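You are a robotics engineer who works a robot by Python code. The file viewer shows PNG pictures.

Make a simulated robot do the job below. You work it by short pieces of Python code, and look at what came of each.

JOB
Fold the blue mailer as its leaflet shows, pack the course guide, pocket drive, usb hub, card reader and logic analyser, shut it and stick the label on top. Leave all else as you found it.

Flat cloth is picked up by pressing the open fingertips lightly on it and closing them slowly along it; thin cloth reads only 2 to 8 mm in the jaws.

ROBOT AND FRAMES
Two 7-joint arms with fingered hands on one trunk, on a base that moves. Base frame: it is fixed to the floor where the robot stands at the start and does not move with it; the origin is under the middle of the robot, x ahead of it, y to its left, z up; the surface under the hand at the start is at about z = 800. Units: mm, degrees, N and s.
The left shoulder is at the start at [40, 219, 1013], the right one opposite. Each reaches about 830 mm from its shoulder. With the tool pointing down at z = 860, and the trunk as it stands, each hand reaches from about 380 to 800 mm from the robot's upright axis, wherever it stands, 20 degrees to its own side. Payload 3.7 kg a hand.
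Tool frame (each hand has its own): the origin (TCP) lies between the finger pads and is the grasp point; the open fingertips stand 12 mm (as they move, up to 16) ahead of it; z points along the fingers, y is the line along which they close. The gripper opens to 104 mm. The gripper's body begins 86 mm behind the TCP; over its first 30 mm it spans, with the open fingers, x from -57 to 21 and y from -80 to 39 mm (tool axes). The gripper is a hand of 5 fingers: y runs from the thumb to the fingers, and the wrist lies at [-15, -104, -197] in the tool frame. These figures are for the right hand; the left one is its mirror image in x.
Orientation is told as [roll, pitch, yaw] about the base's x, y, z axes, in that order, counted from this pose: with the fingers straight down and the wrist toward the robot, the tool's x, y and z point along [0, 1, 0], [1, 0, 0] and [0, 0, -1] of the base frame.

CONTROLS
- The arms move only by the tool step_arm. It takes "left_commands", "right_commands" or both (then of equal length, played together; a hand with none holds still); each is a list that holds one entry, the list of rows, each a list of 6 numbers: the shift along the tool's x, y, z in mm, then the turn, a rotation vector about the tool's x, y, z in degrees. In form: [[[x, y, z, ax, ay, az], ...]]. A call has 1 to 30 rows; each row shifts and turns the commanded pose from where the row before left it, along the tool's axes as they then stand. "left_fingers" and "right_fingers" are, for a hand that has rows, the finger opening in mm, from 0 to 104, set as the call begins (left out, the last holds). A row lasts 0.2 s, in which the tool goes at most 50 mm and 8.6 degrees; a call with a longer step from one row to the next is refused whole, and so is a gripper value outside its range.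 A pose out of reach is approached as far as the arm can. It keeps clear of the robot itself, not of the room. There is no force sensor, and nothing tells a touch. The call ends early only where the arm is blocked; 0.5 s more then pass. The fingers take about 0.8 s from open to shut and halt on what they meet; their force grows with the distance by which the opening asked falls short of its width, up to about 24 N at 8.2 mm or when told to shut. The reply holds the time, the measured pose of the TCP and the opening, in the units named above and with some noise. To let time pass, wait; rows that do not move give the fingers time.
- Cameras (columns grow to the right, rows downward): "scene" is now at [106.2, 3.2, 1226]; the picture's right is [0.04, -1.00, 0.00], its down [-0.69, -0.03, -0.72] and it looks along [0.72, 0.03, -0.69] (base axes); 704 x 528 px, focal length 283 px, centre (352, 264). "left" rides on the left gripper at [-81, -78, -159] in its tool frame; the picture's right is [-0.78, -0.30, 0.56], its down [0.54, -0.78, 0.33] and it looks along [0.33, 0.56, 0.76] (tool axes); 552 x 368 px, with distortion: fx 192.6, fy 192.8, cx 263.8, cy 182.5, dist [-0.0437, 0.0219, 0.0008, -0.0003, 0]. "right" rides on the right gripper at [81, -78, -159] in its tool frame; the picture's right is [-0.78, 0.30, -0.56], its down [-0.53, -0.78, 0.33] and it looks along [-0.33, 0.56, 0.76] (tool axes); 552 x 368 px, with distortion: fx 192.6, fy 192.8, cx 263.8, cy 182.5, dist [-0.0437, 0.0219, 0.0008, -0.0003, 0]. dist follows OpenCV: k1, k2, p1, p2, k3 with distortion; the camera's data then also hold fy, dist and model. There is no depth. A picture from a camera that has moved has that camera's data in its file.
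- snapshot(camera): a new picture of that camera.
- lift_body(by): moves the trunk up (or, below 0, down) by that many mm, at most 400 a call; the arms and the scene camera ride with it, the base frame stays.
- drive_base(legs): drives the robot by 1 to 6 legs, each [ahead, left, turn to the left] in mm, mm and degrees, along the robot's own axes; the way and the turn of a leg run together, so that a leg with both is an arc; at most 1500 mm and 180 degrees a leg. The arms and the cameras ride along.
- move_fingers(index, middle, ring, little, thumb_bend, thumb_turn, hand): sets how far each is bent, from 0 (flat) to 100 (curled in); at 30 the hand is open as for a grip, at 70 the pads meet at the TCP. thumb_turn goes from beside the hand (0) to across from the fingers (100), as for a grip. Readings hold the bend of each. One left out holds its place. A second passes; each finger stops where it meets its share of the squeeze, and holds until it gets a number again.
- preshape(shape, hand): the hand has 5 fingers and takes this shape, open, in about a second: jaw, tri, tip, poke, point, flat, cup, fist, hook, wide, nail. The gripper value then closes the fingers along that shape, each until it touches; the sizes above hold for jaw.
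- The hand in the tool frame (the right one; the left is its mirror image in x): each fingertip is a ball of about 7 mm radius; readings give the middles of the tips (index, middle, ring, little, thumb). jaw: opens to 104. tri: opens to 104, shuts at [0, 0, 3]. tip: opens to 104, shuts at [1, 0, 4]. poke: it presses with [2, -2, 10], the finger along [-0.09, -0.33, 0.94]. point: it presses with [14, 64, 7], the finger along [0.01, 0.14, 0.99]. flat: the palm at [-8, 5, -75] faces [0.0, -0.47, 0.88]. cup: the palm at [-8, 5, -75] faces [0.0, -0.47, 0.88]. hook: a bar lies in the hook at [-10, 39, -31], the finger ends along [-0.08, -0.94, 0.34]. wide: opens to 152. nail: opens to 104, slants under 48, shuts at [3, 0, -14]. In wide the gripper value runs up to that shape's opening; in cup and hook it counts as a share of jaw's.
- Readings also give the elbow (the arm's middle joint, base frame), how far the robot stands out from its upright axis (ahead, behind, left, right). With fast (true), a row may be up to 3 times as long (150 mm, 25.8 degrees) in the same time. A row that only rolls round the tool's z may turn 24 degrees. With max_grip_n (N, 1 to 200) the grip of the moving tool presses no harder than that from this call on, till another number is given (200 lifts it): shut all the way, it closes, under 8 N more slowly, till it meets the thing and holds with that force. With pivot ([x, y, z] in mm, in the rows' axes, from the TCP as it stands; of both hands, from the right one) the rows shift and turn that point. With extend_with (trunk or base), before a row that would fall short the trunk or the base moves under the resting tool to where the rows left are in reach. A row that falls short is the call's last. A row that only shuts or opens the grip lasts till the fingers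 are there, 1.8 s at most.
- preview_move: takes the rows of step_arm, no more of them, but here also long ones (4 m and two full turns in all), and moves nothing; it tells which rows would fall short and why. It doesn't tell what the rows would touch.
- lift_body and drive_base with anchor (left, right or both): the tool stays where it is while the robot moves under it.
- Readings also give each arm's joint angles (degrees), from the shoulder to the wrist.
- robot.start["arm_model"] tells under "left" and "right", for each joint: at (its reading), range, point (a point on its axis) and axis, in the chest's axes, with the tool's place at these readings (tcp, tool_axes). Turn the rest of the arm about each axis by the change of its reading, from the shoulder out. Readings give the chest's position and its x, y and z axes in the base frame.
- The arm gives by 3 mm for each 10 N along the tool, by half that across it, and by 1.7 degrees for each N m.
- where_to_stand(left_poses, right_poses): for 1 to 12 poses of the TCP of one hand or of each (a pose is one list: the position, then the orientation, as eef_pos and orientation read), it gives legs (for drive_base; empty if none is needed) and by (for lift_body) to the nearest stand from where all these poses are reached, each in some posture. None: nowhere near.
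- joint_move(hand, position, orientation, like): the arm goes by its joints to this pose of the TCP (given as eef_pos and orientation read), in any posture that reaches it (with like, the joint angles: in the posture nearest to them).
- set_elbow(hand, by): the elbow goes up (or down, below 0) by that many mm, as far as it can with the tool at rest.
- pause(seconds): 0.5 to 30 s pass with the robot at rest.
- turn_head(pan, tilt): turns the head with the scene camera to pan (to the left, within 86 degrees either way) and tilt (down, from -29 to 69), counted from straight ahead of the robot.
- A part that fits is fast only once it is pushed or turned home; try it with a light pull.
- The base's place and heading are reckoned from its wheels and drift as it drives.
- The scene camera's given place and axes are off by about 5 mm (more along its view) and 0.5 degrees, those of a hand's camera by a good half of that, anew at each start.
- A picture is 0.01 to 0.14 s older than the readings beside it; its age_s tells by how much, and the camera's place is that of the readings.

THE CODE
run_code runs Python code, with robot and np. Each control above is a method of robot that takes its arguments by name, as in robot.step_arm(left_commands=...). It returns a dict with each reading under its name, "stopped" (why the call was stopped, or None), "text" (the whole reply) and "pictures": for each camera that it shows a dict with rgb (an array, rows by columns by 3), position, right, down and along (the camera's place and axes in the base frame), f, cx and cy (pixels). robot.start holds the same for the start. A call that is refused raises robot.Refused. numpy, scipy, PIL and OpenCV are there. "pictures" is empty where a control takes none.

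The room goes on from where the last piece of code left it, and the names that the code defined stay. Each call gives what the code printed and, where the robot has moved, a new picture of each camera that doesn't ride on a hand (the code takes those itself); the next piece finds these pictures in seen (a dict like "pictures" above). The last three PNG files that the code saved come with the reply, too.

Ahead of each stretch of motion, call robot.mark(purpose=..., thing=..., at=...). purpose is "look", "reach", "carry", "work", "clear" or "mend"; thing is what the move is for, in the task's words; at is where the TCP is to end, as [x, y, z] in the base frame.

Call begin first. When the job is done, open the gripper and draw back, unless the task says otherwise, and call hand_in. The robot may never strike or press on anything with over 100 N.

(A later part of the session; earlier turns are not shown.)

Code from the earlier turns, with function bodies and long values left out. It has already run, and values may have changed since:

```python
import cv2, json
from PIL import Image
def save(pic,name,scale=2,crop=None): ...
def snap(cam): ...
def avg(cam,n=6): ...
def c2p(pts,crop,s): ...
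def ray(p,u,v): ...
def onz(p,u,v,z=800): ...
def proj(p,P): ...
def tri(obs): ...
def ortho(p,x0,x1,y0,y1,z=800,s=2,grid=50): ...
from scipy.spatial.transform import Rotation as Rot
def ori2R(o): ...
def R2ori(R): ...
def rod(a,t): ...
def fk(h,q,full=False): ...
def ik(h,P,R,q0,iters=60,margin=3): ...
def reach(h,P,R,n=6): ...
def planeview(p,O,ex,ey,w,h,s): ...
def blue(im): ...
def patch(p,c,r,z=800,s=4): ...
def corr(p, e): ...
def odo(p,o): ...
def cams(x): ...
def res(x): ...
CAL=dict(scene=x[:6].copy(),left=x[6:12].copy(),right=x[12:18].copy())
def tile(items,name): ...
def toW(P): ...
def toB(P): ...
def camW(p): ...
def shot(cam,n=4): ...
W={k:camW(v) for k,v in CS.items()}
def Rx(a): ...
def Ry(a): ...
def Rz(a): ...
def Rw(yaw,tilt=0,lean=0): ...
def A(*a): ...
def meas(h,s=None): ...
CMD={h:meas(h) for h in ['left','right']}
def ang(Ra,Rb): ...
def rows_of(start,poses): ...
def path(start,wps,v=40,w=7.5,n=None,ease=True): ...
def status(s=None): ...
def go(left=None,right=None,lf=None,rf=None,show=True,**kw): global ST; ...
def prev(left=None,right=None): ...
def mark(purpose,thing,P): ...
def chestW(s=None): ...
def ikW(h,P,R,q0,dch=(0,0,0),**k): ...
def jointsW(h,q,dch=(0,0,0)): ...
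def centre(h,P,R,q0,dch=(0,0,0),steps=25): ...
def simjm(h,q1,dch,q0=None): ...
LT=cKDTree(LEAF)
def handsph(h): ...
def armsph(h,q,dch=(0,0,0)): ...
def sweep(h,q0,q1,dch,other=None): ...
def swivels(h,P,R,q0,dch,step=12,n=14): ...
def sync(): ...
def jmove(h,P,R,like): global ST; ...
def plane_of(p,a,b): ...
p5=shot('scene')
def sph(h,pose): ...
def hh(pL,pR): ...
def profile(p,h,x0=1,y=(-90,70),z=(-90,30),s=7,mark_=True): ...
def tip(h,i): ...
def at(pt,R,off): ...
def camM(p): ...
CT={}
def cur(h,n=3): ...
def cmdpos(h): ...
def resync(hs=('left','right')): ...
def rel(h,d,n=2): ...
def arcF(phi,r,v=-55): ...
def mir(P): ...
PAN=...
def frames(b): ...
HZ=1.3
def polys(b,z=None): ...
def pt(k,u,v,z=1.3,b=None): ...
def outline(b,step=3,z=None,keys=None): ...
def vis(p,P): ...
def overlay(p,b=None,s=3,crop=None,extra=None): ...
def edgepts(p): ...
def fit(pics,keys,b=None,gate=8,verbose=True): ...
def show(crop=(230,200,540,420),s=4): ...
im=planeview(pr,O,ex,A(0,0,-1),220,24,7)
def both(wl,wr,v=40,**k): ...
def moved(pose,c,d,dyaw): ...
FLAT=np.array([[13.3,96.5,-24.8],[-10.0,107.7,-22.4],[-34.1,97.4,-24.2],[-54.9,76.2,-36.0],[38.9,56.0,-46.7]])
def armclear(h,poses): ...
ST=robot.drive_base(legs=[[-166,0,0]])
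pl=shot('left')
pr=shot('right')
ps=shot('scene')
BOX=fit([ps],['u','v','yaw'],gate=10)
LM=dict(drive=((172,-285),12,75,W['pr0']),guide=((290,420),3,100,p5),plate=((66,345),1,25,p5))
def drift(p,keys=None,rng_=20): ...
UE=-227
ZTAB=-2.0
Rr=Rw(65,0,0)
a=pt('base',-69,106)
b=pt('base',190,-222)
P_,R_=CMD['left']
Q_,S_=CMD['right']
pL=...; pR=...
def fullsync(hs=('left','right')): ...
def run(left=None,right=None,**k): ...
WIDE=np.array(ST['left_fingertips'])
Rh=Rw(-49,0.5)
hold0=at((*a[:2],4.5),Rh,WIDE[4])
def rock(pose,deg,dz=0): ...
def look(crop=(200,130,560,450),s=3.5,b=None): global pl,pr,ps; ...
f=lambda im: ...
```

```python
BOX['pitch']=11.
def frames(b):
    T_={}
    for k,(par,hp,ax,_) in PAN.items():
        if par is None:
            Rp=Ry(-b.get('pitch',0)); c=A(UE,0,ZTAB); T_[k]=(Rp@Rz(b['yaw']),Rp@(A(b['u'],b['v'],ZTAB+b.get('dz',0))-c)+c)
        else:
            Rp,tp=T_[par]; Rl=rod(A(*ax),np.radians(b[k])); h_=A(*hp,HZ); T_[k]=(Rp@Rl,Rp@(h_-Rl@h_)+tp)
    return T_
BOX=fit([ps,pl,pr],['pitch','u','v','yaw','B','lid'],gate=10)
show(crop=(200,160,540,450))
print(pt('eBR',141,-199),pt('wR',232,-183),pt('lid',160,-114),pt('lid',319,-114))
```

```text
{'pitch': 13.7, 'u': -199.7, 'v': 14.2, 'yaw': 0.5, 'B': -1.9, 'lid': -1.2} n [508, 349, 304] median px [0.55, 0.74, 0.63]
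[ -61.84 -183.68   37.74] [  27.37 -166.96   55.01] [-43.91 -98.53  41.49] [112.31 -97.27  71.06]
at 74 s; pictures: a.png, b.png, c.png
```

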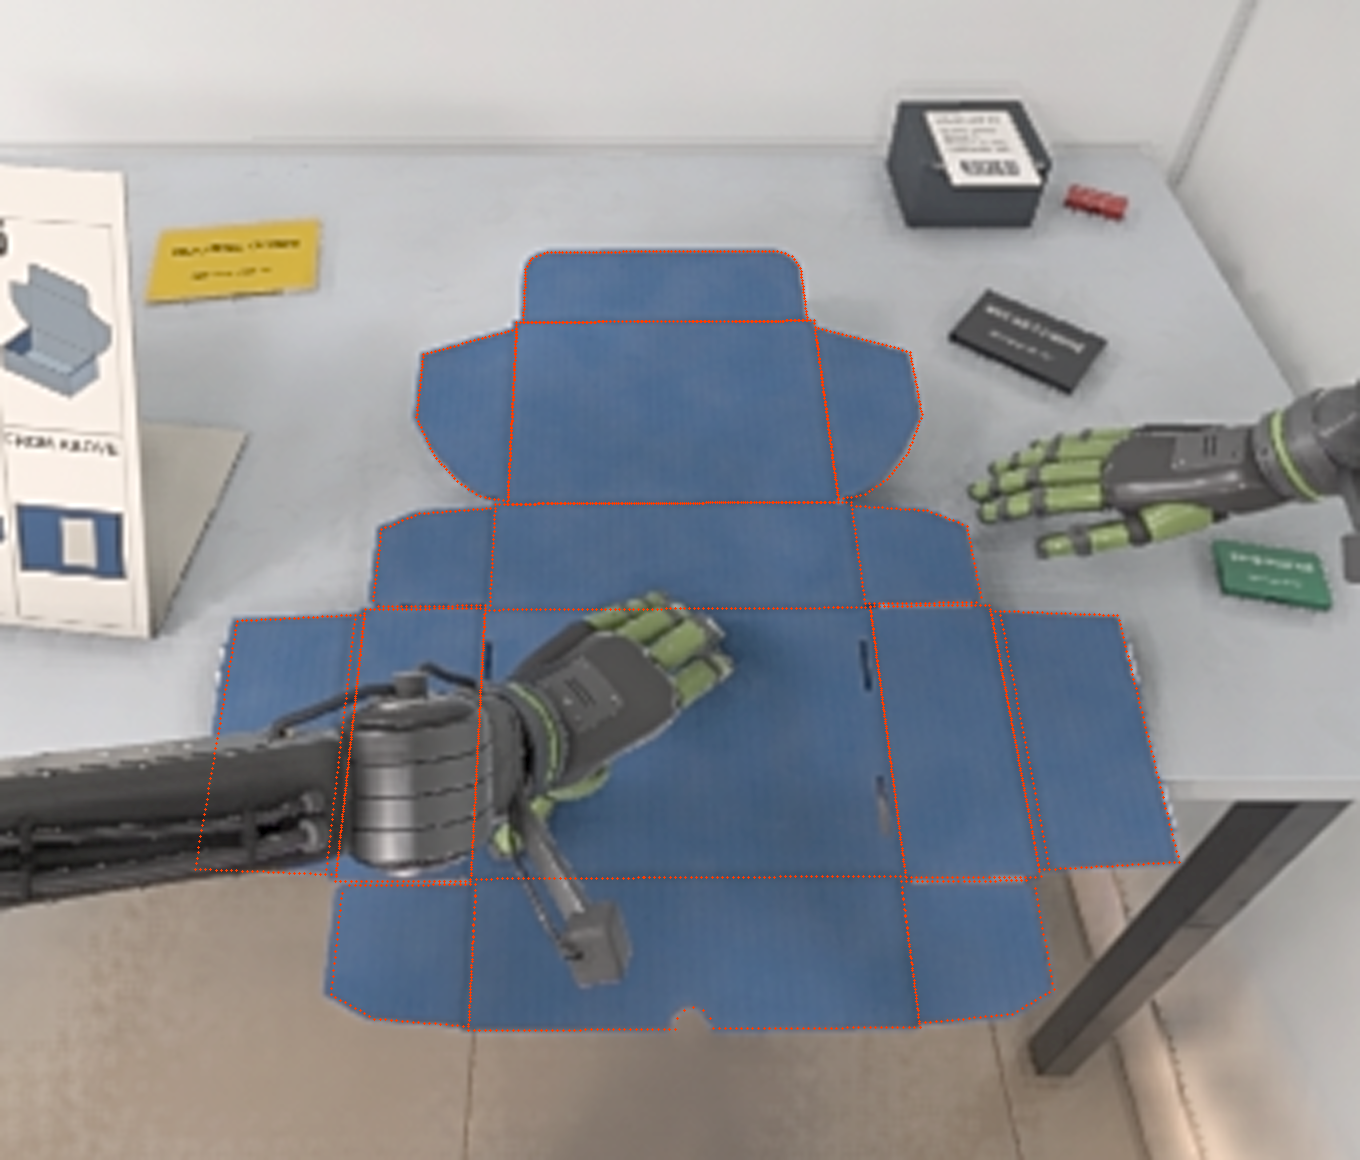

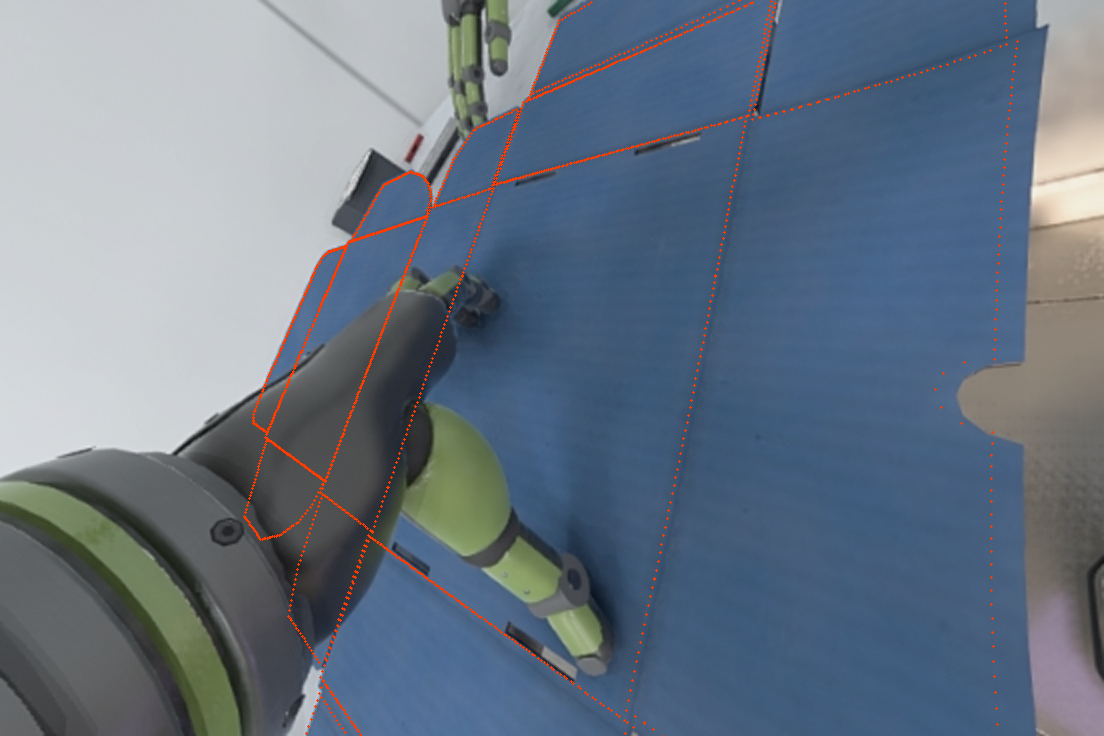

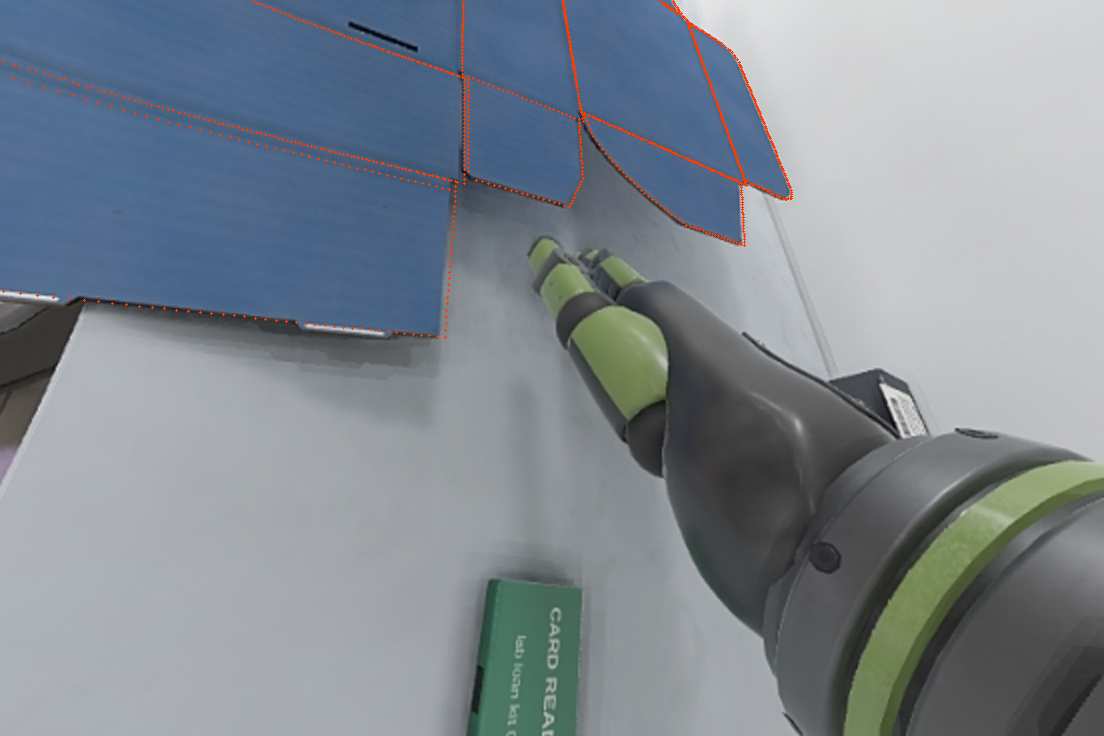

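```python
from matplotlib.path import Path as MPath
MCP=np.array([[8,21,-73],[-10,25,-73],[-28,21,-73],[-45,12,-77.]]); FL=np.array([[40,26,23],[43,28,25],[41,27,23],[34,21,20.]])
def finger(i,T_):
    M=MCP[i]; d=T_-M; L=FL[i]; D=np.hypot(d[1],d[2])
    ks=np.radians(np.linspace(0,115,116)); ex=L[0]+L[1]*np.cos(ks)+L[2]*np.cos(1.65*ks); ey_=L[1]*np.sin(ks)+L[2]*np.sin(1.65*ks)
    j=np.argmin(abs(np.hypot(ex,ey_)-D)); k=ks[j]; a0=np.arctan2(d[2],d[1])-np.arctan2(ey_[j],ex[j]); sc=D/np.hypot(ex[j],ey_[j])
    P=[M]
    for l,a_ in zip(L,(a0,a0+k,a0+1.65*k)): P.append(P[-1]+sc*l*A(d[0]/sum(L)/sc,np.cos(a_),np.sin(a_)))
    return np.array(P)
def hand(h,tips):
    T_=np.array(tips,float).copy()
    if h=='left': T_[:,0]*=-1
    S=[]; nm=[]
    def cap(a,b,ra,rb,name,n=None):
        n=n or max(2,int(np.linalg.norm(b-a)/7))
        for t in np.linspace(0,1,n): S.append([*(a+(b-a)*t),ra+(rb-ra)*t]); nm.append(name)
    for i,k in enumerate(['index','middle','ring','little']):
        P=finger(i,T_[i]); cap(P[0],P[1],11,9.5,k+'1'); cap(P[1],P[2],9.5,8.5,k+'2'); cap(P[2],P[3],8.5,7.3,k+'3')
        cap(MCP[i]+A(0,-4,-4),A(MCP[i][0]*.75-5,-45,-122),14,20,'palm',6)
    B0=A(10,-35,-103); t=T_[4]; d=t-B0; D=np.linalg.norm(d); e=d/D; o=np.cross(A(1,0,0),e); o/=np.linalg.norm(o); bow=np.sqrt(max(0,110**2-D**2))*.42
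    if T_[4][0]>20: o=A(1,0,0); bow=6
    m1=B0+d*.4+o*bow*.9; m2=B0+d*.78+o*bow
    cap(B0,m1,18,13,'thenar'); cap(m1,m2,11,10.5,'thumb2'); cap(m2,t,9.5,7.8,'thumb3')
    cap(A(-15,-62,-141),A(-15,-104,-197),41,50,'wrist',4); cap(A(20,-80,-163),A(75,-80,-163),8,8,'bracket'); cap(A(81,-80,-161),A(86,-87,-171),23,23,'cam',2)
    S=np.array(S)
    if h=='left': S[:,0]*=-1
    return S,nm
def pdist(X_,k,T_):
    R,t=T_[k]; Q=(X_-t)@R; poly=np.array(PAN[k][3],float); inside=MPath(poly).contains_points(Q[:,:2])
    a_=poly; b_=np.roll(poly,-1,0); e=b_-a_; s=np.clip(((Q[:,None,:2]-a_)*e).sum(2)/(e*e).sum(1),0,1)
    d2=np.linalg.norm(Q[:,None,:2]-a_-s[...,None]*e,axis=2).min(1)*(~inside)
    return np.hypot(d2,Q[:,2]-1.3)-1.3,Q
def gaps(H,pose,b,keys=None,top=3):
    S,nm=H; X_=S[:,:3]@pose[1].T+pose[0]; T_=frames(b); out=[]
    for k in keys or PAN:
        d,Q=pdist(X_,k,T_); d=d-S[:,3]; j=d.argmin(); out.append((round(float(d[j]),1),k,nm[j],tuple(int(round(x_)) for x_ in Q[j])))
    z=np.where(X_[:,0]>UE-S[:,3],X_[:,2]-S[:,3]-ZTAB,99); j=z.argmin(); out.append((round(float(z[j]),1),'table',nm[j]))
    return sorted(out)[:top]
def hgap(Ha,pa,Hb,pb):
    a_=Ha[0][:,:3]@pa[1].T+pa[0]; b_=Hb[0][:,:3]@pb[1].T+pb[0]
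    D=np.linalg.norm(a_[:,None]-b_[None],axis=2)-Ha[0][:,3:]-Hb[0][:,3]; i,j=np.unravel_index(D.argmin(),D.shape); return round(float(D[i,j])),Ha[1][i],Hb[1][j]
def drawhand(im,p,H,pose,s,crop=(0,0)):
    X_=H[0][:,:3]@pose[1].T+pose[0]
    for x_,r_ in zip(X_,H[0][:,3]):
        z=(x_-p['position'])@p['along']
        if z>60: 
            c=(proj(p,x_)[0]-crop[:2]+.5)*s; cv2.circle(im,(int(c[0]),int(c[1])),int(r_*p['f']/z*s),(0,255,255),1)
    return im
HF=hand('right',FLAT); HW=hand('left',ST['left_fingertips'])
crop=(280,230,570,420); im=overlay(ps,s=5,crop=crop); drawhand(im,ps,HF,cur('right'),5,crop); drawhand(im,ps,HW,cur('left'),5,crop); Image.fromarray(im).save('a.png')
im=overlay(pr,s=2); drawhand(im,pr,HF,cur('right'),2); Image.fromarray(im).save('c.png')
```

```text
Traceback (most recent call last):
  File "code56", line 2, in <module>
    from matplotlib.path import Path as MPath
ModuleNotFoundError: No module named 'matplotlib'
at 74 s; pictures: none, as the robot has not moved
```

```python
MCP=np.array([[8,21,-73],[-10,25,-73],[-28,21,-73],[-45,12,-77.]]); FL=np.array([[40,26,23],[43,28,25],[41,27,23],[34,21,20.]])
def finger(i,T_):
    M=MCP[i]; d=T_-M; L=FL[i]; D=np.hypot(d[1],d[2])
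    ks=np.radians(np.linspace(0,115,116)); ex=L[0]+L[1]*np.cos(ks)+L[2]*np.cos(1.65*ks); ey_=L[1]*np.sin(ks)+L[2]*np.sin(1.65*ks)
    j=np.argmin(abs(np.hypot(ex,ey_)-D)); k=ks[j]; a0=np.arctan2(d[2],d[1])-np.arctan2(ey_[j],ex[j]); sc=D/np.hypot(ex[j],ey_[j])
    P=[M]
    for l,a_ in zip(L,(a0,a0+k,a0+1.65*k)): P.append(P[-1]+sc*l*A(d[0]/sum(L)/sc,np.cos(a_),np.sin(a_)))
    return np.array(P)
def hand(h,tips):
    T_=np.array(tips,float).copy()
    if h=='left': T_[:,0]*=-1
    S=[]; nm=[]
    def cap(a,b,ra,rb,name,n=None):
        n=n or max(2,int(np.linalg.norm(b-a)/7))
        for t in np.linspace(0,1,n): S.append([*(a+(b-a)*t),ra+(rb-ra)*t]); nm.append(name)
    for i,k in enumerate(['index','middle','ring','little']):
        P=finger(i,T_[i]); cap(P[0],P[1],11,9.5,k+'1'); cap(P[1],P[2],9.5,8.5,k+'2'); cap(P[2],P[3],8.5,7.3,k+'3')
        cap(MCP[i]+A(0,-4,-4),A(MCP[i][0]*.75-5,-45,-122),14,20,'palm',6)
    B0=A(10,-35,-103); t=T_[4]; d=t-B0; D=np.linalg.norm(d); e=d/D; o=np.cross(A(1,0,0),e); o/=np.linalg.norm(o); bow=np.sqrt(max(0,110**2-D**2))*.42
    if T_[4][0]>20: o=A(1,0,0); bow=6
    m1=B0+d*.4+o*bow*.9; m2=B0+d*.78+o*bow
    cap(B0,m1,18,13,'thenar'); cap(m1,m2,11,10.5,'thumb2'); cap(m2,t,9.5,7.8,'thumb3')
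    cap(A(-15,-62,-141),A(-15,-104,-197),41,50,'wrist',4); cap(A(20,-80,-163),A(75,-80,-163),8,8,'bracket'); cap(A(81,-80,-161),A(86,-87,-171),23,23,'cam',2)
    S=np.array(S)
    if h=='left': S[:,0]*=-1
    return S,nm
def pdist(X_,k,T_):
    R,t=T_[k]; Q=(X_-t)@R; a_=np.array(PAN[k][3],float); b_=np.roll(a_,-1,0); e=b_-a_
    cr=((a_[:,1]>Q[:,1:2])!=(b_[:,1]>Q[:,1:2]))&(Q[:,0:1]<a_[:,0]+e[:,0]*(Q[:,1:2]-a_[:,1])/np.where(e[:,1]==0,1e-9,e[:,1])); inside=cr.sum(1)%2==1
    s=np.clip(((Q[:,None,:2]-a_)*e).sum(2)/(e*e).sum(1),0,1)
    d2=np.linalg.norm(Q[:,None,:2]-a_-s[...,None]*e,axis=2).min(1)*(~inside)
    return np.hypot(d2,Q[:,2]-1.3)-1.3,Q
def gaps(H,pose,b,keys=None,top=3):
    S,nm=H; X_=S[:,:3]@pose[1].T+pose[0]; T_=frames(b); out=[]
    for k in keys or PAN:
        d,Q=pdist(X_,k,T_); d=d-S[:,3]; j=d.argmin(); out.append((round(float(d[j]),1),k,nm[j],tuple(int(round(x_)) for x_ in Q[j])))
    z=np.hypot(np.maximum(X_[:,2]-ZTAB,0),np.maximum(UE-X_[:,0],0))-S[:,3]; j=z.argmin(); out.append((round(float(z[j]),1),'table',nm[j]))
    return sorted(out)[:top]
def hgap(Ha,pa,Hb,pb):
    a_=Ha[0][:,:3]@pa[1].T+pa[0]; b_=Hb[0][:,:3]@pb[1].T+pb[0]
    D=np.linalg.norm(a_[:,None]-b_[None],axis=2)-Ha[0][:,3:]-Hb[0][:,3]; i,j=np.unravel_index(D.argmin(),D.shape); return round(float(D[i,j])),Ha[1][i],Hb[1][j]
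def drawhand(im,p,H,pose,s,crop=(0,0)):
    X_=H[0][:,:3]@pose[1].T+pose[0]
    for x_,r_ in zip(X_,H[0][:,3]):
        z=(x_-p['position'])@p['along']
        if z>60: 
            c=(proj(p,x_)[0]-crop[:2]+.5)*s; cv2.circle(im,(int(c[0]),int(c[1])),int(r_*p['f']/z*s),(0,255,255),1)
    return im
HF=hand('right',FLAT); HW=hand('left',ST['left_fingertips'])
crop=(280,230,570,420); im=overlay(ps,s=5,crop=crop); drawhand(im,ps,HF,cur('right'),5,crop); drawhand(im,ps,HW,cur('left'),5,crop); Image.fromarray(im).save('a.png')
im=overlay(pr,s=2); drawhand(im,pr,HF,cur('right'),2); Image.fromarray(im).save('c.png')
im=overlay(pl,s=2); drawhand(im,pl,HW,cur('left'),2); Image.fromarray(im).save('b.png')
```

```text
at 74 s; pictures: a.png, c.png, b.png
```

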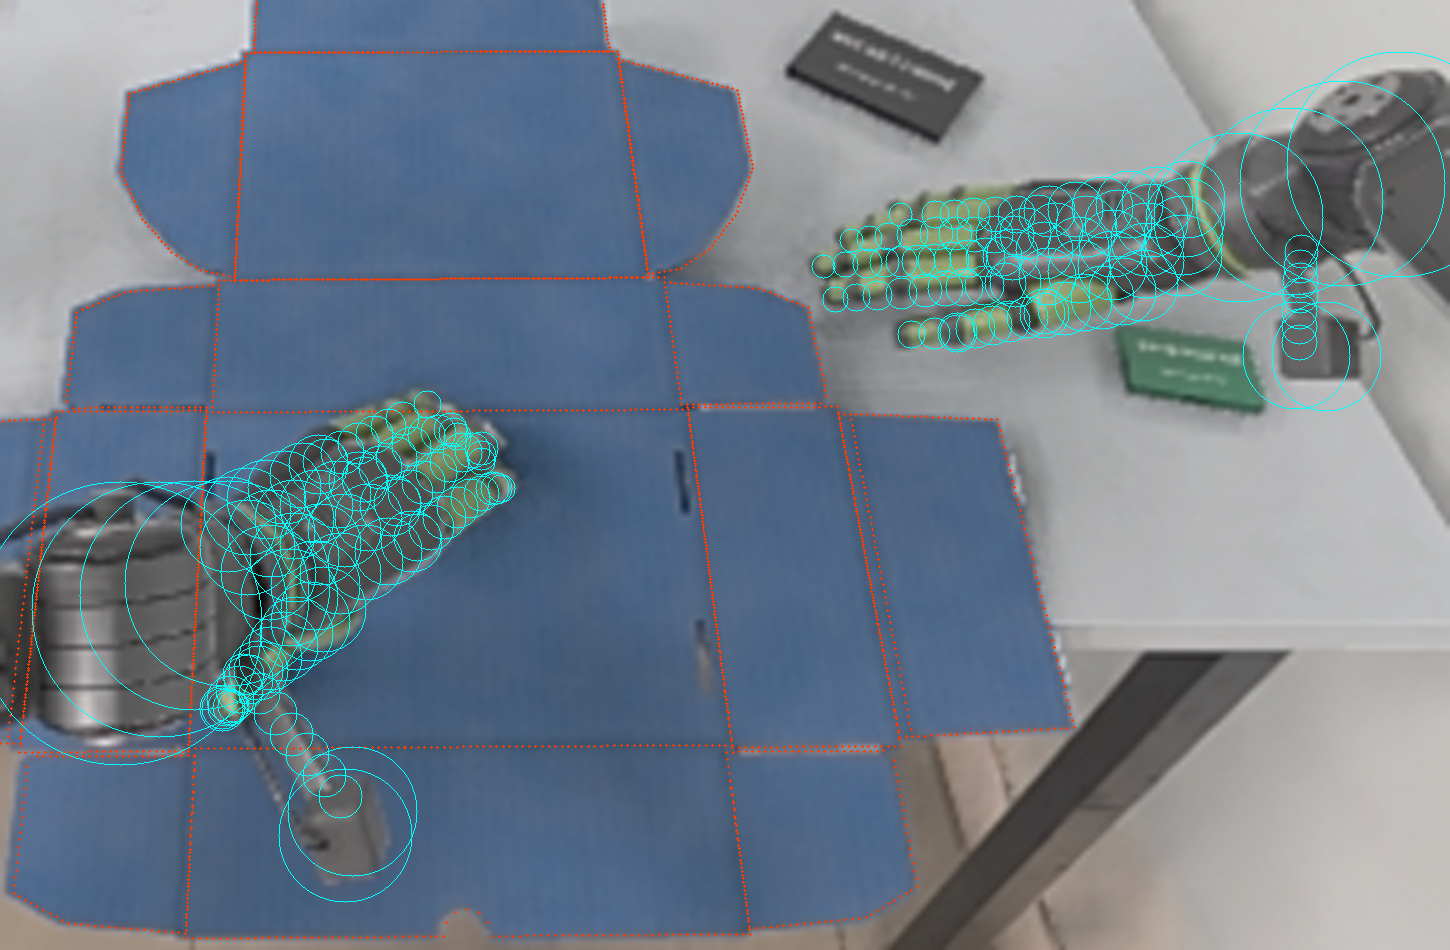

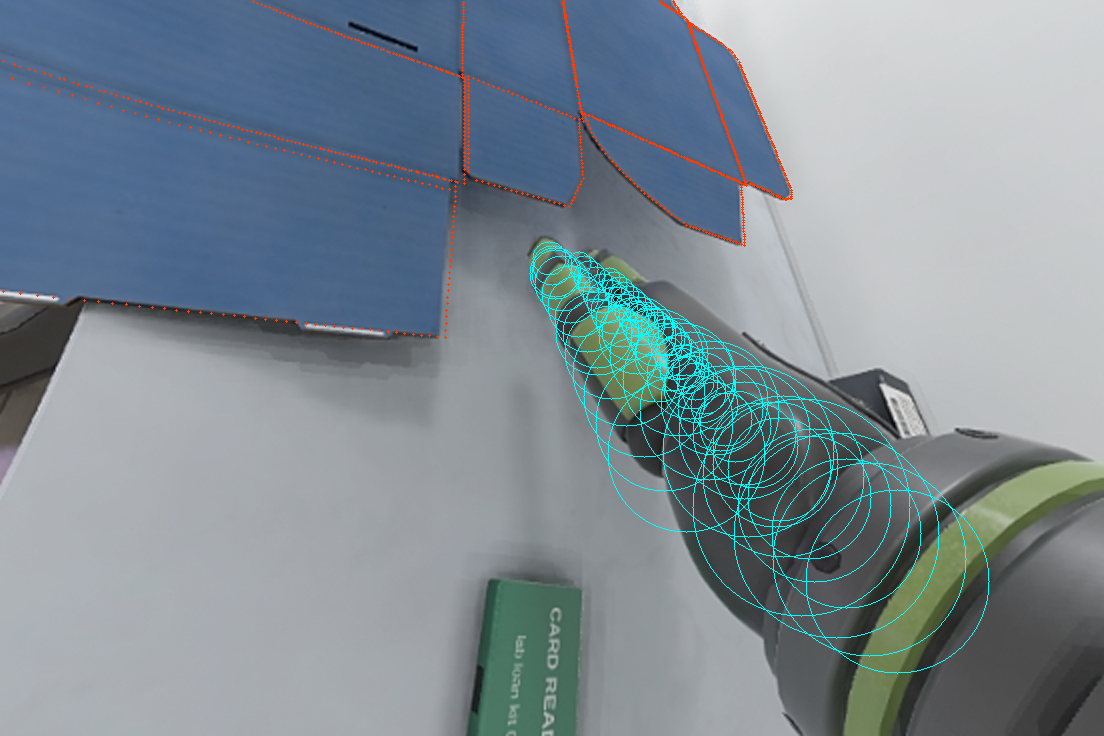

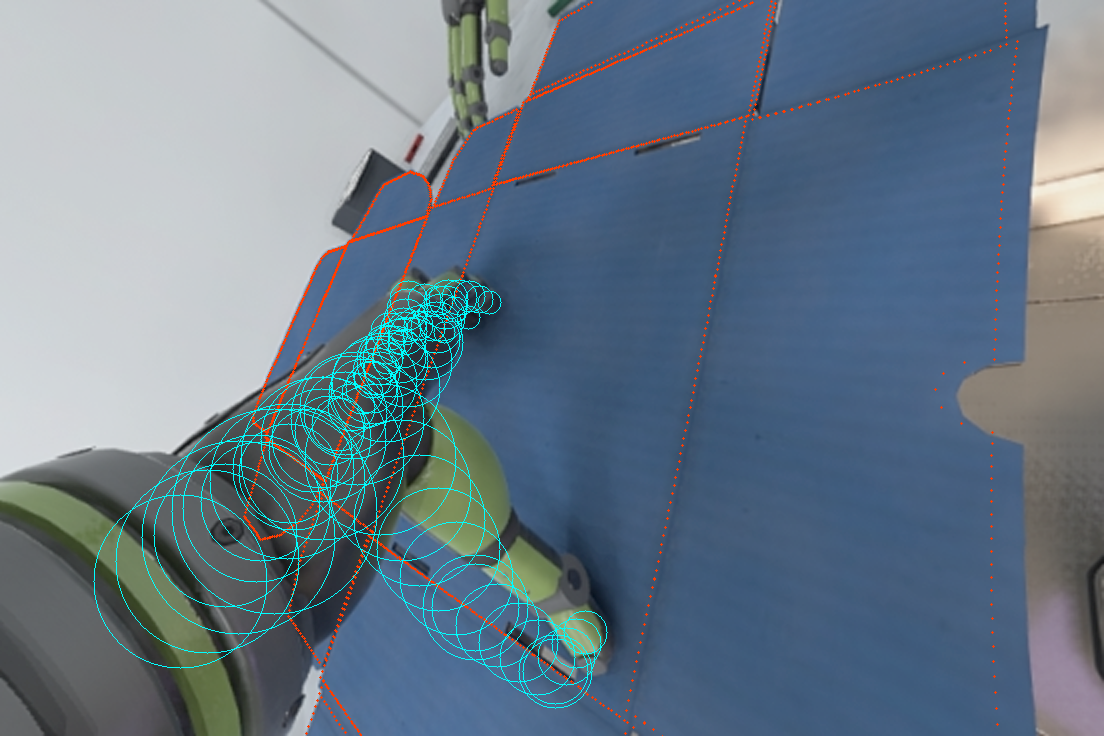

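```python
def toolcam(h):
    p=dict(snap(h)); p['position']=CT[h][0]; p['right'],p['down'],p['along']=CT[h][1].T; return corr(p,CAL[h])
TC={h:toolcam(h) for h in ('left','right')}
def onx(h,u,v,x0):
    p=TC[h]; d=ray(p,u,v); return (p['position']+d*(x0-p['position'][0])/d[0]).round(1)
print('hook index PIP',onx('right',274,177.4,14),'DIP',onx('right',268.4,204.6,13),'MCP',onx('right',312,155,8))
print('wide thumb (left): IP',onx('left',286,289,-10),'MCP',onx('left',248,268,0),'base',onx('left',208,222,0),onx('left',208,222,-10))
print('nail thumb (right): MCP',onx('right',288,266,0),'base',onx('right',328,218,0),onx('right',328,218,10))
Pn,Rn=cur('right'); sc=lambda x_,y_:(280+x_/5,230+y_/5)
for nm_,a_,b_ in [('thumb base',sc(1105,300),(322,212)),('thumb MCP',sc(1022,318),(290,158)),('thumb IP',sc(957,333),(275,133)),('index PIP',sc(903,272),(301,129))]:
    X_,e=tri([(ps,*a_),(pr,*b_)]); print(nm_,((X_-Pn)@Rn).round(1),np.round(e,1))
for x0 in (4,8):
    d=ray(ps,*sc(985,264))@Rn; c=(ps['position']-Pn)@Rn; print('index MCP from scene',(c+d*(x0-c[0])/d[0]).round(1))
```

```text
hook index PIP [ 14.   25.7 -27.9] DIP [ 13.   -4.8 -32.8] MCP [  8.   35.6 -67.2]
wide thumb (left): IP [-10.  -67.6 -30.1] MCP [  0.  -49.7 -52.1] base [  0.  -21.5 -80.7] [-10.  -28.7 -90.7]
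nail thumb (right): MCP [  0.  -49.1 -58.3] base [  0.  -21.4 -84.5] [ 10.  -28.8 -93.7]
thumb base [ 11.9 -24.6 -88.6] [1.6 1.6]
thumb MCP [ 30.7   9.  -74.7] [0.2 0.2]
thumb IP [ 42.1  35.2 -61. ] [0.2 0.2]
index PIP [ 16.3  67.5 -59.6] [3.6 3.6]
index MCP from scene [  4.   31.7 -76.9]
index MCP from scene [  8.   32.4 -81. ]
at 74 s; pictures: none, as the robot has not moved
```

```python
MCP=np.array([[7,27,-76],[-10,30,-78],[-27,27,-78],[-44,20,-80.]]); FL=np.array([[44,28,17],[47,31,20],[45,29,18],[36,22,16.]])
def hand(h,tips):
    T_=np.array(tips,float).copy()
    if h=='left': T_[:,0]*=-1
    S=[]; nm=[]
    def cap(a,b,ra,rb,name,n=None):
        n=n or max(2,int(np.linalg.norm(b-a)/6))
        for t in np.linspace(0,1,n): S.append([*(a+(b-a)*t),ra+(rb-ra)*t]); nm.append(name)
    for i,k in enumerate(['index','middle','ring','little']):
        P=finger(i,T_[i]); cap(P[0],P[1],10.5,9.5,k+'1'); cap(P[1],P[2],9.5,8.5,k+'2'); cap(P[2],P[3],8.5,7.2,k+'3')
        cap(MCP[i]+A(0,-5,-4),A(MCP[i][0]*.75-4,-42,-122),14,20,'palm',7)
    B0=A(7,-24,-88); t=T_[4]; d=t-B0; D=np.linalg.norm(d); e=d/D; o=np.cross(A(1,0,0),e); o/=np.linalg.norm(o); bow=np.sqrt(max(0,100**2-D**2))*.36
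    if T_[4][0]>20: o=A(1,0,0); bow=8
    m1=B0+d*.4+o*bow*.85; m2=B0+d*.76+o*bow
    cap(B0,m1,16,12,'thenar'); cap(m1,m2,10.5,10.5,'thumb2'); cap(m2,t,9.5,7.8,'thumb3')
    cap(A(-15,-62,-141),A(-15,-104,-197),40,48,'wrist',4); cap(A(20,-80,-163),A(75,-80,-163),8,8,'bracket'); cap(A(81,-80,-161),A(86,-87,-171),22,22,'cam',2)
    S=np.array(S)
    if h=='left': S[:,0]*=-1
    return S,nm
HF=hand('right',FLAT); HW=hand('left',ST['left_fingertips'])
BOX.update(u=-198.5,v=14.2,yaw=.6,pitch=13.5,B=-2,lid=-1)
Pn,Rn=cur('right')
for yaw,tilt,tp in [(50,5,(10,-185,12)),(42,8,(35,-150,10)),(42,8,(40,-125,10)),(35,8,(45,-125,10)),(45,12,(35,-120,10))]:
    po=at(tp,Rw(yaw,tilt),FLAT[1]); print(yaw,tilt,tp,gaps(HF,po,BOX,top=4),ikW('right',*po,ST['right_joint angles'])[0].round())
print()
flat=dict(BOX,pitch=0,lid=0)
def touchB(th,yaw,tilt,r,v,lean=0):
    # slide the hand along the wall's normal until it touches wing/lid from behind
    b=dict(flat,B=th); R=Rw(yaw,tilt,lean); lo=None
    for d in np.arange(60,-20,-.5):
        po=at(pt('lid',82+r,v,-d,b),R,FLAT[1])
        if gaps(HF,po,b,['wR','lid','B','eBR'],1)[0][0]<=0: break
    return po,d,gaps(HF,po,b,top=3)
for th,yaw,tilt,r,v in [(18,45,10,152,-135),(30,55,10,150,-135),(45,68,10,150,-135),(60,80,10,150,-135),(75,90,10,150,-135),(90,100,10,150,-135),(105,105,10,150,-135),(115,105,10,150,-135)]:
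    po,d,g=touchB(th,yaw,tilt,r,v); q,e=ikW('right',*po,ST['right_joint angles']); print(th,d,g,q.round(),round(e),'| left',gaps(HW,hold0,dict(flat,B=th),['B','lid','wL','eBL','tuck'],1))
```

```text
50 5 (10, -185, 12) [(3.3, 'eBR', 'thumb3', (138, -210, -4)), (6.8, 'table', 'middle3'), (33.4, 'iR', 'thenar', (120, -256, 19)), (35.0, 'wR', 'middle2', (200, -211, -20))] [ 62.  39. -91.  39. 139. -43. -81.]
42 8 (35, -150, 10) [(-10.6, 'eBR', 'thumb2', (144, -187, 0)), (4.8, 'table', 'middle3'), (5.8, 'wR', 'index2', (193, -176, -11)), (35.4, 'iR', 'thenar', (125, -246, 23))] [ 62.  38. -93.  47. 137. -29. -70.]
42 8 (40, -125, 10) [(-10.6, 'eBR', 'thumb2', (146, -169, 2)), (-6.5, 'wR', 'index1', (190, -161, -3)), (4.8, 'table', 'middle3'), (15.8, 'B', 'thumb3', (166, -141, -14))] [ 63.  36. -96.  48. 136. -26. -66.]
35 8 (45, -125, 10) [(-11.1, 'eBR', 'thumb2', (148, -157, 2)), (-8.9, 'wR', 'index1', (188, -159, -1)), (4.8, 'table', 'middle3'), (9.6, 'B', 'thumb3', (164, -138, -10))] [  68.   37. -106.   56.  132.  -15.  -50.]
45 12 (35, -120, 10) [(-11.9, 'eBR', 'thenar', (134, -186, 3)), (-2.7, 'wR', 'index1', (184, -161, -6)), (4.4, 'table', 'ring3'), (16.6, 'B', 'thumb3', (159, -141, -17))] [ 58.  34. -88.  43. 141. -30. -79.]

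18 60.0 [(-13.0, 'eBR', 'thenar', (147, -184, 1)), (-7.8, 'table', 'middle3'), (2.5, 'wR', 'index1', (190, -164, -12))] [ 58.  26. -86.  29. 143. -36. -83.] 0 | left [(-0.3, 'table', 'middle3')]
30 60.0 [(-2.5, 'wR', 'index1', (204, -173, -7)), (4.5, 'eBR', 'thumb2', (170, -168, 1)), (16.0, 'table', 'ring3')] [ 63.  16. -84.   5. 144. -58. -98.] 4 | left [(-0.3, 'table', 'middle3')]
45 60.0 [(-4.8, 'wR', 'thumb3', (196, -167, -3)), (31.8, 'eBR', 'thumb2', (194, -186, 8)), (36.2, 'lid', 'index2', (221, -148, -30))] [ 67.  28. -88.  25. 142. -59. -96.] 25 | left [(-0.3, 'table', 'middle3')]
60 60.0 [(-3.6, 'wR', 'thumb3', (216, -180, -2)), (39.8, 'lid', 'index3', (220, -142, -38)), (54.1, 'eBR', 'thumb3', (216, -180, -2))] [  72.   29.  -91.   25.  142.  -70. -101.] 36 | left [(-0.3, 'table', 'middle3')]
75 56.5 [(-0.1, 'wR', 'thumb3', (234, -190, -5)), (39.1, 'lid', 'index3', (226, -146, -34)), (70.2, 'B', 'index3', (226, -146, -34))] [  76.   30.  -93.   25.  142.  -79. -106.] 36 | left [(-0.3, 'table', 'middle3')]
90 28.0 [(-0.3, 'wR', 'index3', (232, -150, -7)), (27.5, 'lid', 'middle3', (232, -135, -28)), (69.3, 'eBR', 'index3', (232, -150, -7))] [  76.   19.  -93.    5.  139. -100. -119.] 15 | left [(-0.3, 'table', 'middle3')]
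105 26.0 [(-0.1, 'wR', 'index3', (238, -152, -7)), (25.9, 'lid', 'middle3', (232, -135, -26)), (69.5, 'B', 'middle3', (232, -135, -26))] [  76.   29.  -92.   22.  136.  -96. -116.] 0 | left [(-6.2, 'B', 'little3', (113, 12, 4))]
115 24.5 [(-0.4, 'wR', 'index3', (241, -152, -7)), (24.8, 'lid', 'middle3', (232, -135, -24)), (69.0, 'B', 'middle3', (232, -135, -24))] [  75.   40.  -92.   43.  136.  -88. -110.] 0 | left [(-10.4, 'B', 'little1', (146, 30, 1))]
at 74 s; pictures: none, as the robot has not moved
```

```python
def touchB(th,yaw,tilt,r,v,lean=0,b0=None):
    b=dict(b0 or flat,B=th); R=Rw(yaw,tilt,lean); S,nm=HF; keep=np.array([not n.startswith('th') for n in nm]); Hn=(S[keep],[n for n,k in zip(nm,keep) if k])
    for d in np.arange(50,-20,-.5):
        po=at(pt('lid',82+r,v,-d,b),R,FLAT[0])
        if [g for g in gaps(Hn,po,b,['wR','lid'],3) if g[1]!='table'][0][0]<=0: break
    X_=FLAT[4]@R.T+po[0]
    Ht=(S[~keep],[n for n,k in zip(nm,keep) if not k])
    return po,d,gaps(Hn,po,b,top=2),gaps(Ht,po,b,top=1)
for low in (-120,):
  for th,yaw,tilt,r,v,ln in [(13,45,0,135,-160,0),(13,45,0,135,-160,-20),(13,45,5,145,-165,-20),(20,45,0,140,-160,-20),(30,50,0,140,-158,-20),(45,58,0,145,-155,-20),(60,68,0,150,-155,-20),(75,78,0,150,-155,-20),(90,85,0,150,-155,-20),(105,90,0,150,-155,-20),(115,90,0,150,-155,-20)]:
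    po,d,g,gt=touchB(th,yaw,tilt,r,v,-ln,BOX if th==13 else None) if th!=13 else touchB(-2,yaw,tilt,r,v,-ln,BOX)
    q,e=ikW('right',*po,ST['right_joint angles'],(0,0,low)); q0,e0=ikW('right',*po,ST['right_joint angles'])
    print(th,ln,d,g,gt,q.round(),round(e),q0[3].round(),round(e0))
```

```text
13 0 37.0 [(-0.2, 'wR', 'index2', (208, -178, -8)), (6.1, 'table', 'middle3')] [(1.9, 'eBR', 'thumb2', (163, -183, 5))] [  85.   43. -106.   58.  124.  -42.  -45.] 0 38.0 0
13 -20 30.0 [(-1.4, 'table', 'ring3'), (-0.2, 'wR', 'index2', (214, -184, -4))] [(9.3, 'wR', 'thumb3', (182, -177, 6))] [ 78.  30. -95.  26. 138. -69. -57.] 0 25.0 25
13 -20 26.5 [(-0.1, 'wR', 'index2', (224, -183, -8)), (4.0, 'table', 'ring3')] [(9.0, 'wR', 'thumb3', (190, -182, 7))] [ 76.  31. -91.  24. 141. -67. -60.] 0 25.0 28
20 -20 34.0 [(-7.2, 'table', 'ring3'), (-0.1, 'wR', 'index2', (223, -184, -8))] [(3.0, 'wR', 'thumb3', (194, -177, 7))] [ 76.  21. -93.   8. 139. -75. -63.] 1 25.0 34
30 -20 37.5 [(-0.2, 'wR', 'index1', (231, -190, -7)), (13.7, 'table', 'ring3')] [(0.8, 'wR', 'thumb3', (203, -178, 7))] [ 78.  15. -93.   5. 139. -85. -70.] 10 25.0 38
45 -20 32.5 [(-0.2, 'wR', 'index1', (246, -187, -8)), (44.6, 'lid', 'index3', (227, -155, -33))] [(3.2, 'wR', 'thumb3', (222, -180, 14))] [ 83.  20. -98.   5. 142. -88. -70.] 21 25.0 38
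60 -20 21.5 [(-0.4, 'wR', 'index1', (260, -187, -8)), (38.4, 'lid', 'index3', (232, -155, -22))] [(9.7, 'wR', 'thumb3', (242, -186, 20))] [ 89.  30. -99.  25. 140. -89. -69.] 21 25.0 35
75 -20 9.0 [(-0.3, 'wR', 'index2', (258, -179, -9)), (33.8, 'lid', 'index3', (232, -155, -9))] [(13.8, 'wR', 'thumb3', (254, -191, 23))] [  89.   18.  -98.    5.  136. -108.  -84.] 14 25.0 24
90 -20 7.0 [(-0.2, 'wR', 'index3', (232, -155, -7)), (33.3, 'lid', 'index3', (232, -155, -7))] [(7.1, 'wR', 'thumb3', (261, -194, 13))] [  91.   25.  -98.   14.  134. -108.  -83.] 0 5.0 9
105 -20 7.0 [(-0.2, 'wR', 'index3', (232, -155, -7)), (31.3, 'lid', 'middle3', (217, -144, -25))] [(3.2, 'wR', 'thumb3', (265, -195, 2))] [  92.   37.  -98.   39.  135. -102.  -78.] 0 27.0 0
115 -20 7.0 [(-0.2, 'wR', 'index3', (232, -155, -7)), (29.4, 'lid', 'middle3', (214, -144, -22))] [(4.3, 'wR', 'thumb3', (266, -195, -4))] [ 92.  44. -98.  52. 135. -97. -74.] 0 44.0 0
at 74 s; pictures: none, as the robot has not moved
```

```python
def jaw(h,g):
    G=[0,70,90,104]
    T_=np.array([[[6,7,4],[-11,7,4],[-27,8,0],[-42,10,-12],[0,-8,3]],[[6.3,42.2,3.9],[-11.4,41.5,4.1],[-27.4,43.2,.3],[-43,44.7,-12.8],[0,-42.2,2.5]],[[5.7,51.5,4.3],[-10.5,51.8,3.8],[-28,53.5,.2],[-42.5,51.1,-15.6],[0,-52.5,3]],[[6,59,3],[-11,59,4],[-28,60,0],[-43,57,-19],[0,-60,2]]],float)
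    out=np.array([[np.interp(g,G,T_[:,i,j]) for j in range(3)] for i in range(5)])
    if h=='left': out[:,0]*=-1
    return out
JR=jaw('right',80); HJ=hand('right',JR)
def scoopR(b,psi,beta):
    R,_=frames(b)['lid']; er,ev,n=R.T; c,s=np.cos,np.sin; p,be=np.radians([psi,beta])
    z0=c(p)*ev+s(p)*er; z=c(be)*z0-s(be)*n; y=-c(be)*n-s(be)*z0
    return np.c_[np.cross(y,z),y,z]
def scoop(b,psi,beta,r,v,extra=0):
    R=scoopR(b,psi,beta)
    for d in np.arange(30,-20,-.5):
        po=at(pt('lid',82+r,v,-d,b),R,JR[1])
        if [g for g in gaps(HJ,po,b,['wR','lid'],3) if g[1]!='table'][0][0]<=extra: break
    return po,d
q=A(60,30,-80,70,60,-50,70)
for b,psi,beta,r,v in [(BOX,40,30,142,-145),(BOX,40,20,142,-145),(dict(flat,B=20),38,25,142,-145),(dict(flat,B=35),28,25,142,-140),(dict(flat,B=50),15,25,145,-135),(dict(flat,B=70),0,25,145,-135),(dict(flat,B=90),-15,25,145,-135),(dict(flat,B=110),-20,20,145,-135)]:
    po,d=scoop(b,psi,beta,r,v); q,e=centre('right',*po,q,steps=8)
    print(b['B'],d,gaps(HJ,po,b,top=4),q.round(),round(e),'elbow',jointsW('right',q)[3].round(),hgap(HJ,po,HW,hold0))
print(ang(CMD['right'][1],scoopR(BOX,40,25)))
```

```text
-2 30.0 [(-1.8, 'wR', 'little2', (175, -153, -6)), (4.9, 'eBR', 'little1', (170, -159, 2)), (11.1, 'table', 'middle2'), (24.3, 'lid', 'little3', (189, -137, -22))] [ 50.  15. -26.  48.  44. -66. 133.] 0 elbow [-372. -234.  241.] (164, 'little2', 'middle2')
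-2 22.0 [(-0.2, 'wR', 'little2', (173, -156, -5)), (1.6, 'eBR', 'little1', (164, -166, 9)), (15.4, 'table', 'ring2'), (21.6, 'lid', 'little3', (188, -138, -17))] [ 43.  14. -12.  54.  46. -64. 123.] 0 elbow [-395. -232.  213.] (164, 'little2', 'middle2')
20 26.5 [(0.0, 'wR', 'little2', (174, -156, -6)), (3.7, 'eBR', 'little1', (166, -166, 9)), (5.1, 'table', 'ring2'), (24.2, 'lid', 'little3', (188, -139, -20))] [ 38.  13. -12.  59.  42. -59. 120.] 0 elbow [-412. -228.  196.] (163, 'palm', 'middle2')
35 25.0 [(-0.2, 'wR', 'little2', (177, -160, -4)), (8.4, 'eBR', 'little1', (173, -167, 3)), (24.2, 'lid', 'little3', (188, -140, -18)), (29.1, 'B', 'little2', (181, -153, -11))] [ 31.  18. -13.  73.  48. -52. 109.] 0 elbow [-449. -253.  175.] (163, 'little3', 'middle2')
50 30.0 [(-4.6, 'wR', 'index1', (231, -187, -4)), (18.4, 'eBR', 'little1', (182, -177, 6)), (29.0, 'lid', 'ring3', (210, -135, -30)), (36.9, 'B', 'little3', (192, -143, -23))] [ 26.  24. -17.  81.  55. -43.  93.] 0 elbow [-476. -283.  171.] (159, 'thumb3', 'middle1')
70 30.0 [(-6.1, 'wR', 'index1', (245, -188, 3)), (29.2, 'lid', 'middle3', (227, -135, -30)), (31.9, 'eBR', 'little1', (195, -183, -2)), (43.7, 'B', 'little3', (195, -152, -23))] [ 16.  31. -18.  94.  59. -30.  74.] 0 elbow [-527. -317.  167.] (131, 'thumb3', 'middle1')
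90 30.0 [(-9.9, 'wR', 'index1', (258, -182, 3)), (27.1, 'lid', 'index3', (243, -131, -30)), (44.1, 'eBR', 'little3', (201, -160, -23)), (51.9, 'B', 'little3', (201, -160, -23))] [  6.  39. -22. 103.  55.  -9.  60.] 0 elbow [-575. -351.  177.] (110, 'thumb3', 'middle1')
110 30.0 [(-8.1, 'wR', 'index1', (264, -185, 4)), (26.5, 'lid', 'index3', (243, -129, -30)), (47.1, 'eBR', 'little3', (203, -162, -25)), (55.8, 'B', 'little3', (203, -162, -25))] [  9.  52. -44. 100.  54.  26.  54.] 0 elbow [-575. -400.  225.] (105, 'thumb3', 'index1')
172.0692144765206
at 74 s; pictures: none, as the robot has not moved
```

```python
def Rzy(z,y):
    z=A(*z); z/=np.linalg.norm(z); y=A(*y); y=y-z*(y@z); y/=np.linalg.norm(y); return np.c_[np.cross(y,z),y,z]
def check(h,H,poses,b,other=None,every=1,q0=None):
    q=np.array(q0 if q0 is not None else ST[h+'_joint angles']); worst=None
    for i,po in enumerate(poses):
        q,e=ikW(h,*po,q); g=gaps(H,po,b,top=1)[0]; X_,rad=armsph(h,q)
        arm=min((LT.query(X_)[0]-rad).min(),(X_[:,1]-rad-15).min()+548,np.where(X_[16:,0]>UE-60,X_[16:,2]-60,999).min())
        if i%every==0 or i==len(poses)-1: print(i,g,'arm',round(arm),q.round(),round(e),hgap(H,po,*other) if other else '')
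    return q
INS,d=scoop(BOX,38,10,148,-150,extra=7); print(d,gaps(HJ,INS,BOX,top=4))
back=-A(np.sin(np.radians(38)),np.cos(np.radians(38)),0)
PRE=(INS[0]+back*55+A(0,0,3),INS[1])
Rm=Rzy((.6,.7,-.3),(.77,-.64,0)); MIDP=(A(-30,-235,115),Rm)
leg1=path(CMD['right'],[(A(-70,-275,60),Rot.from_matrix(CMD['right'][1]).__mul__(Rot.from_rotvec(Rot.from_matrix(CMD['right'][1].T@Rm).as_rotvec()*.3)).as_matrix()),MIDP],w=8.2)
leg2=path(MIDP,[(PRE[0]+A(-5,-15,25),Rot.from_matrix(Rm).__mul__(Rot.from_rotvec(Rot.from_matrix(Rm.T@PRE[1]).as_rotvec()*.8)).as_matrix()),PRE+(15,)],w=8.2)+path(PRE,[INS],v=18)
q=check('right',HF,leg1,BOX,every=2); print(gaps(hand('right',jaw('right',104)),MIDP,BOX)); q=check('right',HJ,leg2,BOX,every=2,q0=q); prev(right=leg1+leg2[:-3])
ARC=[]
for th,psi,beta,r,v in [(25,35,10,148,-150),(35,28,10,150,-146),(50,17,10,150,-142),(70,3,8,150,-140),(90,-10,5,150,-138),(110,-18,3,150,-138)]:
    b=dict(flat,B=th); po,d=scoop(b,psi,beta,r,v); q,e=ikW('right',*po,q); ARC.append((th,po)); print(th,d,gaps(HJ,po,b,top=3),q.round(),round(e))
```

```text
21.0 [(2.7, 'eBR', 'little1', (164, -182, 7)), (6.8, 'wR', 'little2', (178, -165, -11)), (12.9, 'table', 'middle1'), (28.3, 'lid', 'little3', (194, -145, -19))]
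0 (20.3, 'eBR', 'index3', (161, -219, -4)) arm 77 [ 66.  33. -90.  20. 139. -64. -95.] 0 
2 (50.3, 'wR', 'middle3', (212, -231, 28)) arm 62 [ 65.  41. -87.  33. 144. -59. -82.] 0 
4 (75.3, 'wR', 'middle3', (232, -248, 54)) arm 54 [ 63.  47. -83.  42. 151. -52. -72.] 0 
6 (98.6, 'table', 'little3') arm 56 [ 58.  52. -80.  51. 158. -43. -64.] 0 
8 (100.4, 'table', 'little3') arm 68 [ 51.  55. -70.  59. 161. -33. -55.] 0 
10 (96.7, 'table', 'little3') arm 69 [ 41.  55. -59.  67. 161. -22. -46.] 0 
12 (87.5, 'table', 'little3') arm 74 [ 33.  53. -49.  74. 161.  -9. -37.] 0 
14 (73.4, 'table', 'little3') arm 87 [ 27.  50. -42.  79. 161.   4. -28.] 0 
15 (69.1, 'table', 'little3') arm 92 [ 26.  48. -41.  80. 161.   7. -26.] 0 
[(69.8, 'eBR', 'thumb3', (142, -210, 79)), (75.0, 'table', 'little3'), (75.4, 'iR', 'palm', (106, -326, 80))]
0 (70.5, 'table', 'little3') arm 84 [ 30.  51. -48.  81. 161.   9. -19.] 0 
2 (59.1, 'table', 'little3') arm 68 [ 53.  56. -80.  81. 161.  12.  12.] 0 
4 (50.5, 'table', 'little3') arm 74 [  73.   54. -108.   79.  161.    9.   40.] 0 
6 (45.2, 'table', 'little3') arm 87 [  81.   50. -119.   76.  161.    1.   61.] 0 
8 (27.7, 'eBR', 'little3', (170, -220, 7)) arm 97 [  82.   47. -120.   71.  161.   -9.   75.] 0 
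10 (4.5, 'eBR', 'little2', (153, -207, -2)) arm 112 [  77.   44. -113.   62.  161.  -21.   85.] 0 
12 (-1.0, 'eBR', 'little2', (149, -202, -3)) arm 123 [  74.   42. -111.   58.  161.  -24.   88.] 0 
14 (-0.6, 'eBR', 'little1', (155, -193, 3)) arm 134 [  74.   37. -111.   53.  161.  -25.   89.] 0 
16 (2.7, 'eBR', 'little1', (164, -182, 7)) arm 133 [  74.   33. -111.   49.  161.  -25.   90.] 0 
every row is in reach
right fingertips at the last pose, as now bent (base frame): [[392.0, -162.0, 791.0], [376.0, -147.0, 777.0], [354.0, -138.0, 783.0], [327.0, -134.0, 801.0], [400.0, -189.0, 836.0]]
25 13.0 [(0.0, 'wR', 'little2', (184, -159, -8)), (7.4, 'eBR', 'little1', (169, -180, 8)), (21.8, 'table', 'ring1')] [ 64.  40. -93.  59. 161. -17.  68.] 0
35 13.0 [(-0.2, 'wR', 'little2', (188, -161, -8)), (14.0, 'eBR', 'little1', (175, -183, 8)), (23.1, 'lid', 'ring3', (215, -142, -14))] [ 58.  43. -83.  63. 159. -19.  54.] 0
50 13.0 [(0.0, 'wR', 'little2', (191, -165, -8)), (22.4, 'lid', 'ring3', (215, -141, -14)), (23.0, 'eBR', 'little1', (185, -184, 1))] [ 50.  48. -70.  72. 155. -20.  35.] 0
70 12.5 [(-0.2, 'wR', 'index1', (247, -190, -7)), (20.9, 'lid', 'middle3', (232, -140, -12)), (35.3, 'eBR', 'little2', (197, -182, -4))] [ 36.  52. -54.  81. 152. -24.   9.] 0
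90 15.5 [(-0.2, 'wR', 'index1', (259, -189, -8)), (18.5, 'lid', 'index3', (249, -135, -16)), (43.9, 'eBR', 'little3', (204, -161, -15))] [ 21.  53. -38.  90. 150. -26. -16.] 0
110 17.0 [(-0.1, 'wR', 'index1', (268, -191, -7)), (17.8, 'lid', 'index3', (248, -133, -17)), (48.2, 'eBR', 'little3', (207, -165, -17))] [  1.  47. -20.  96. 150. -31. -44.] 0
at 74 s; pictures: scene
```

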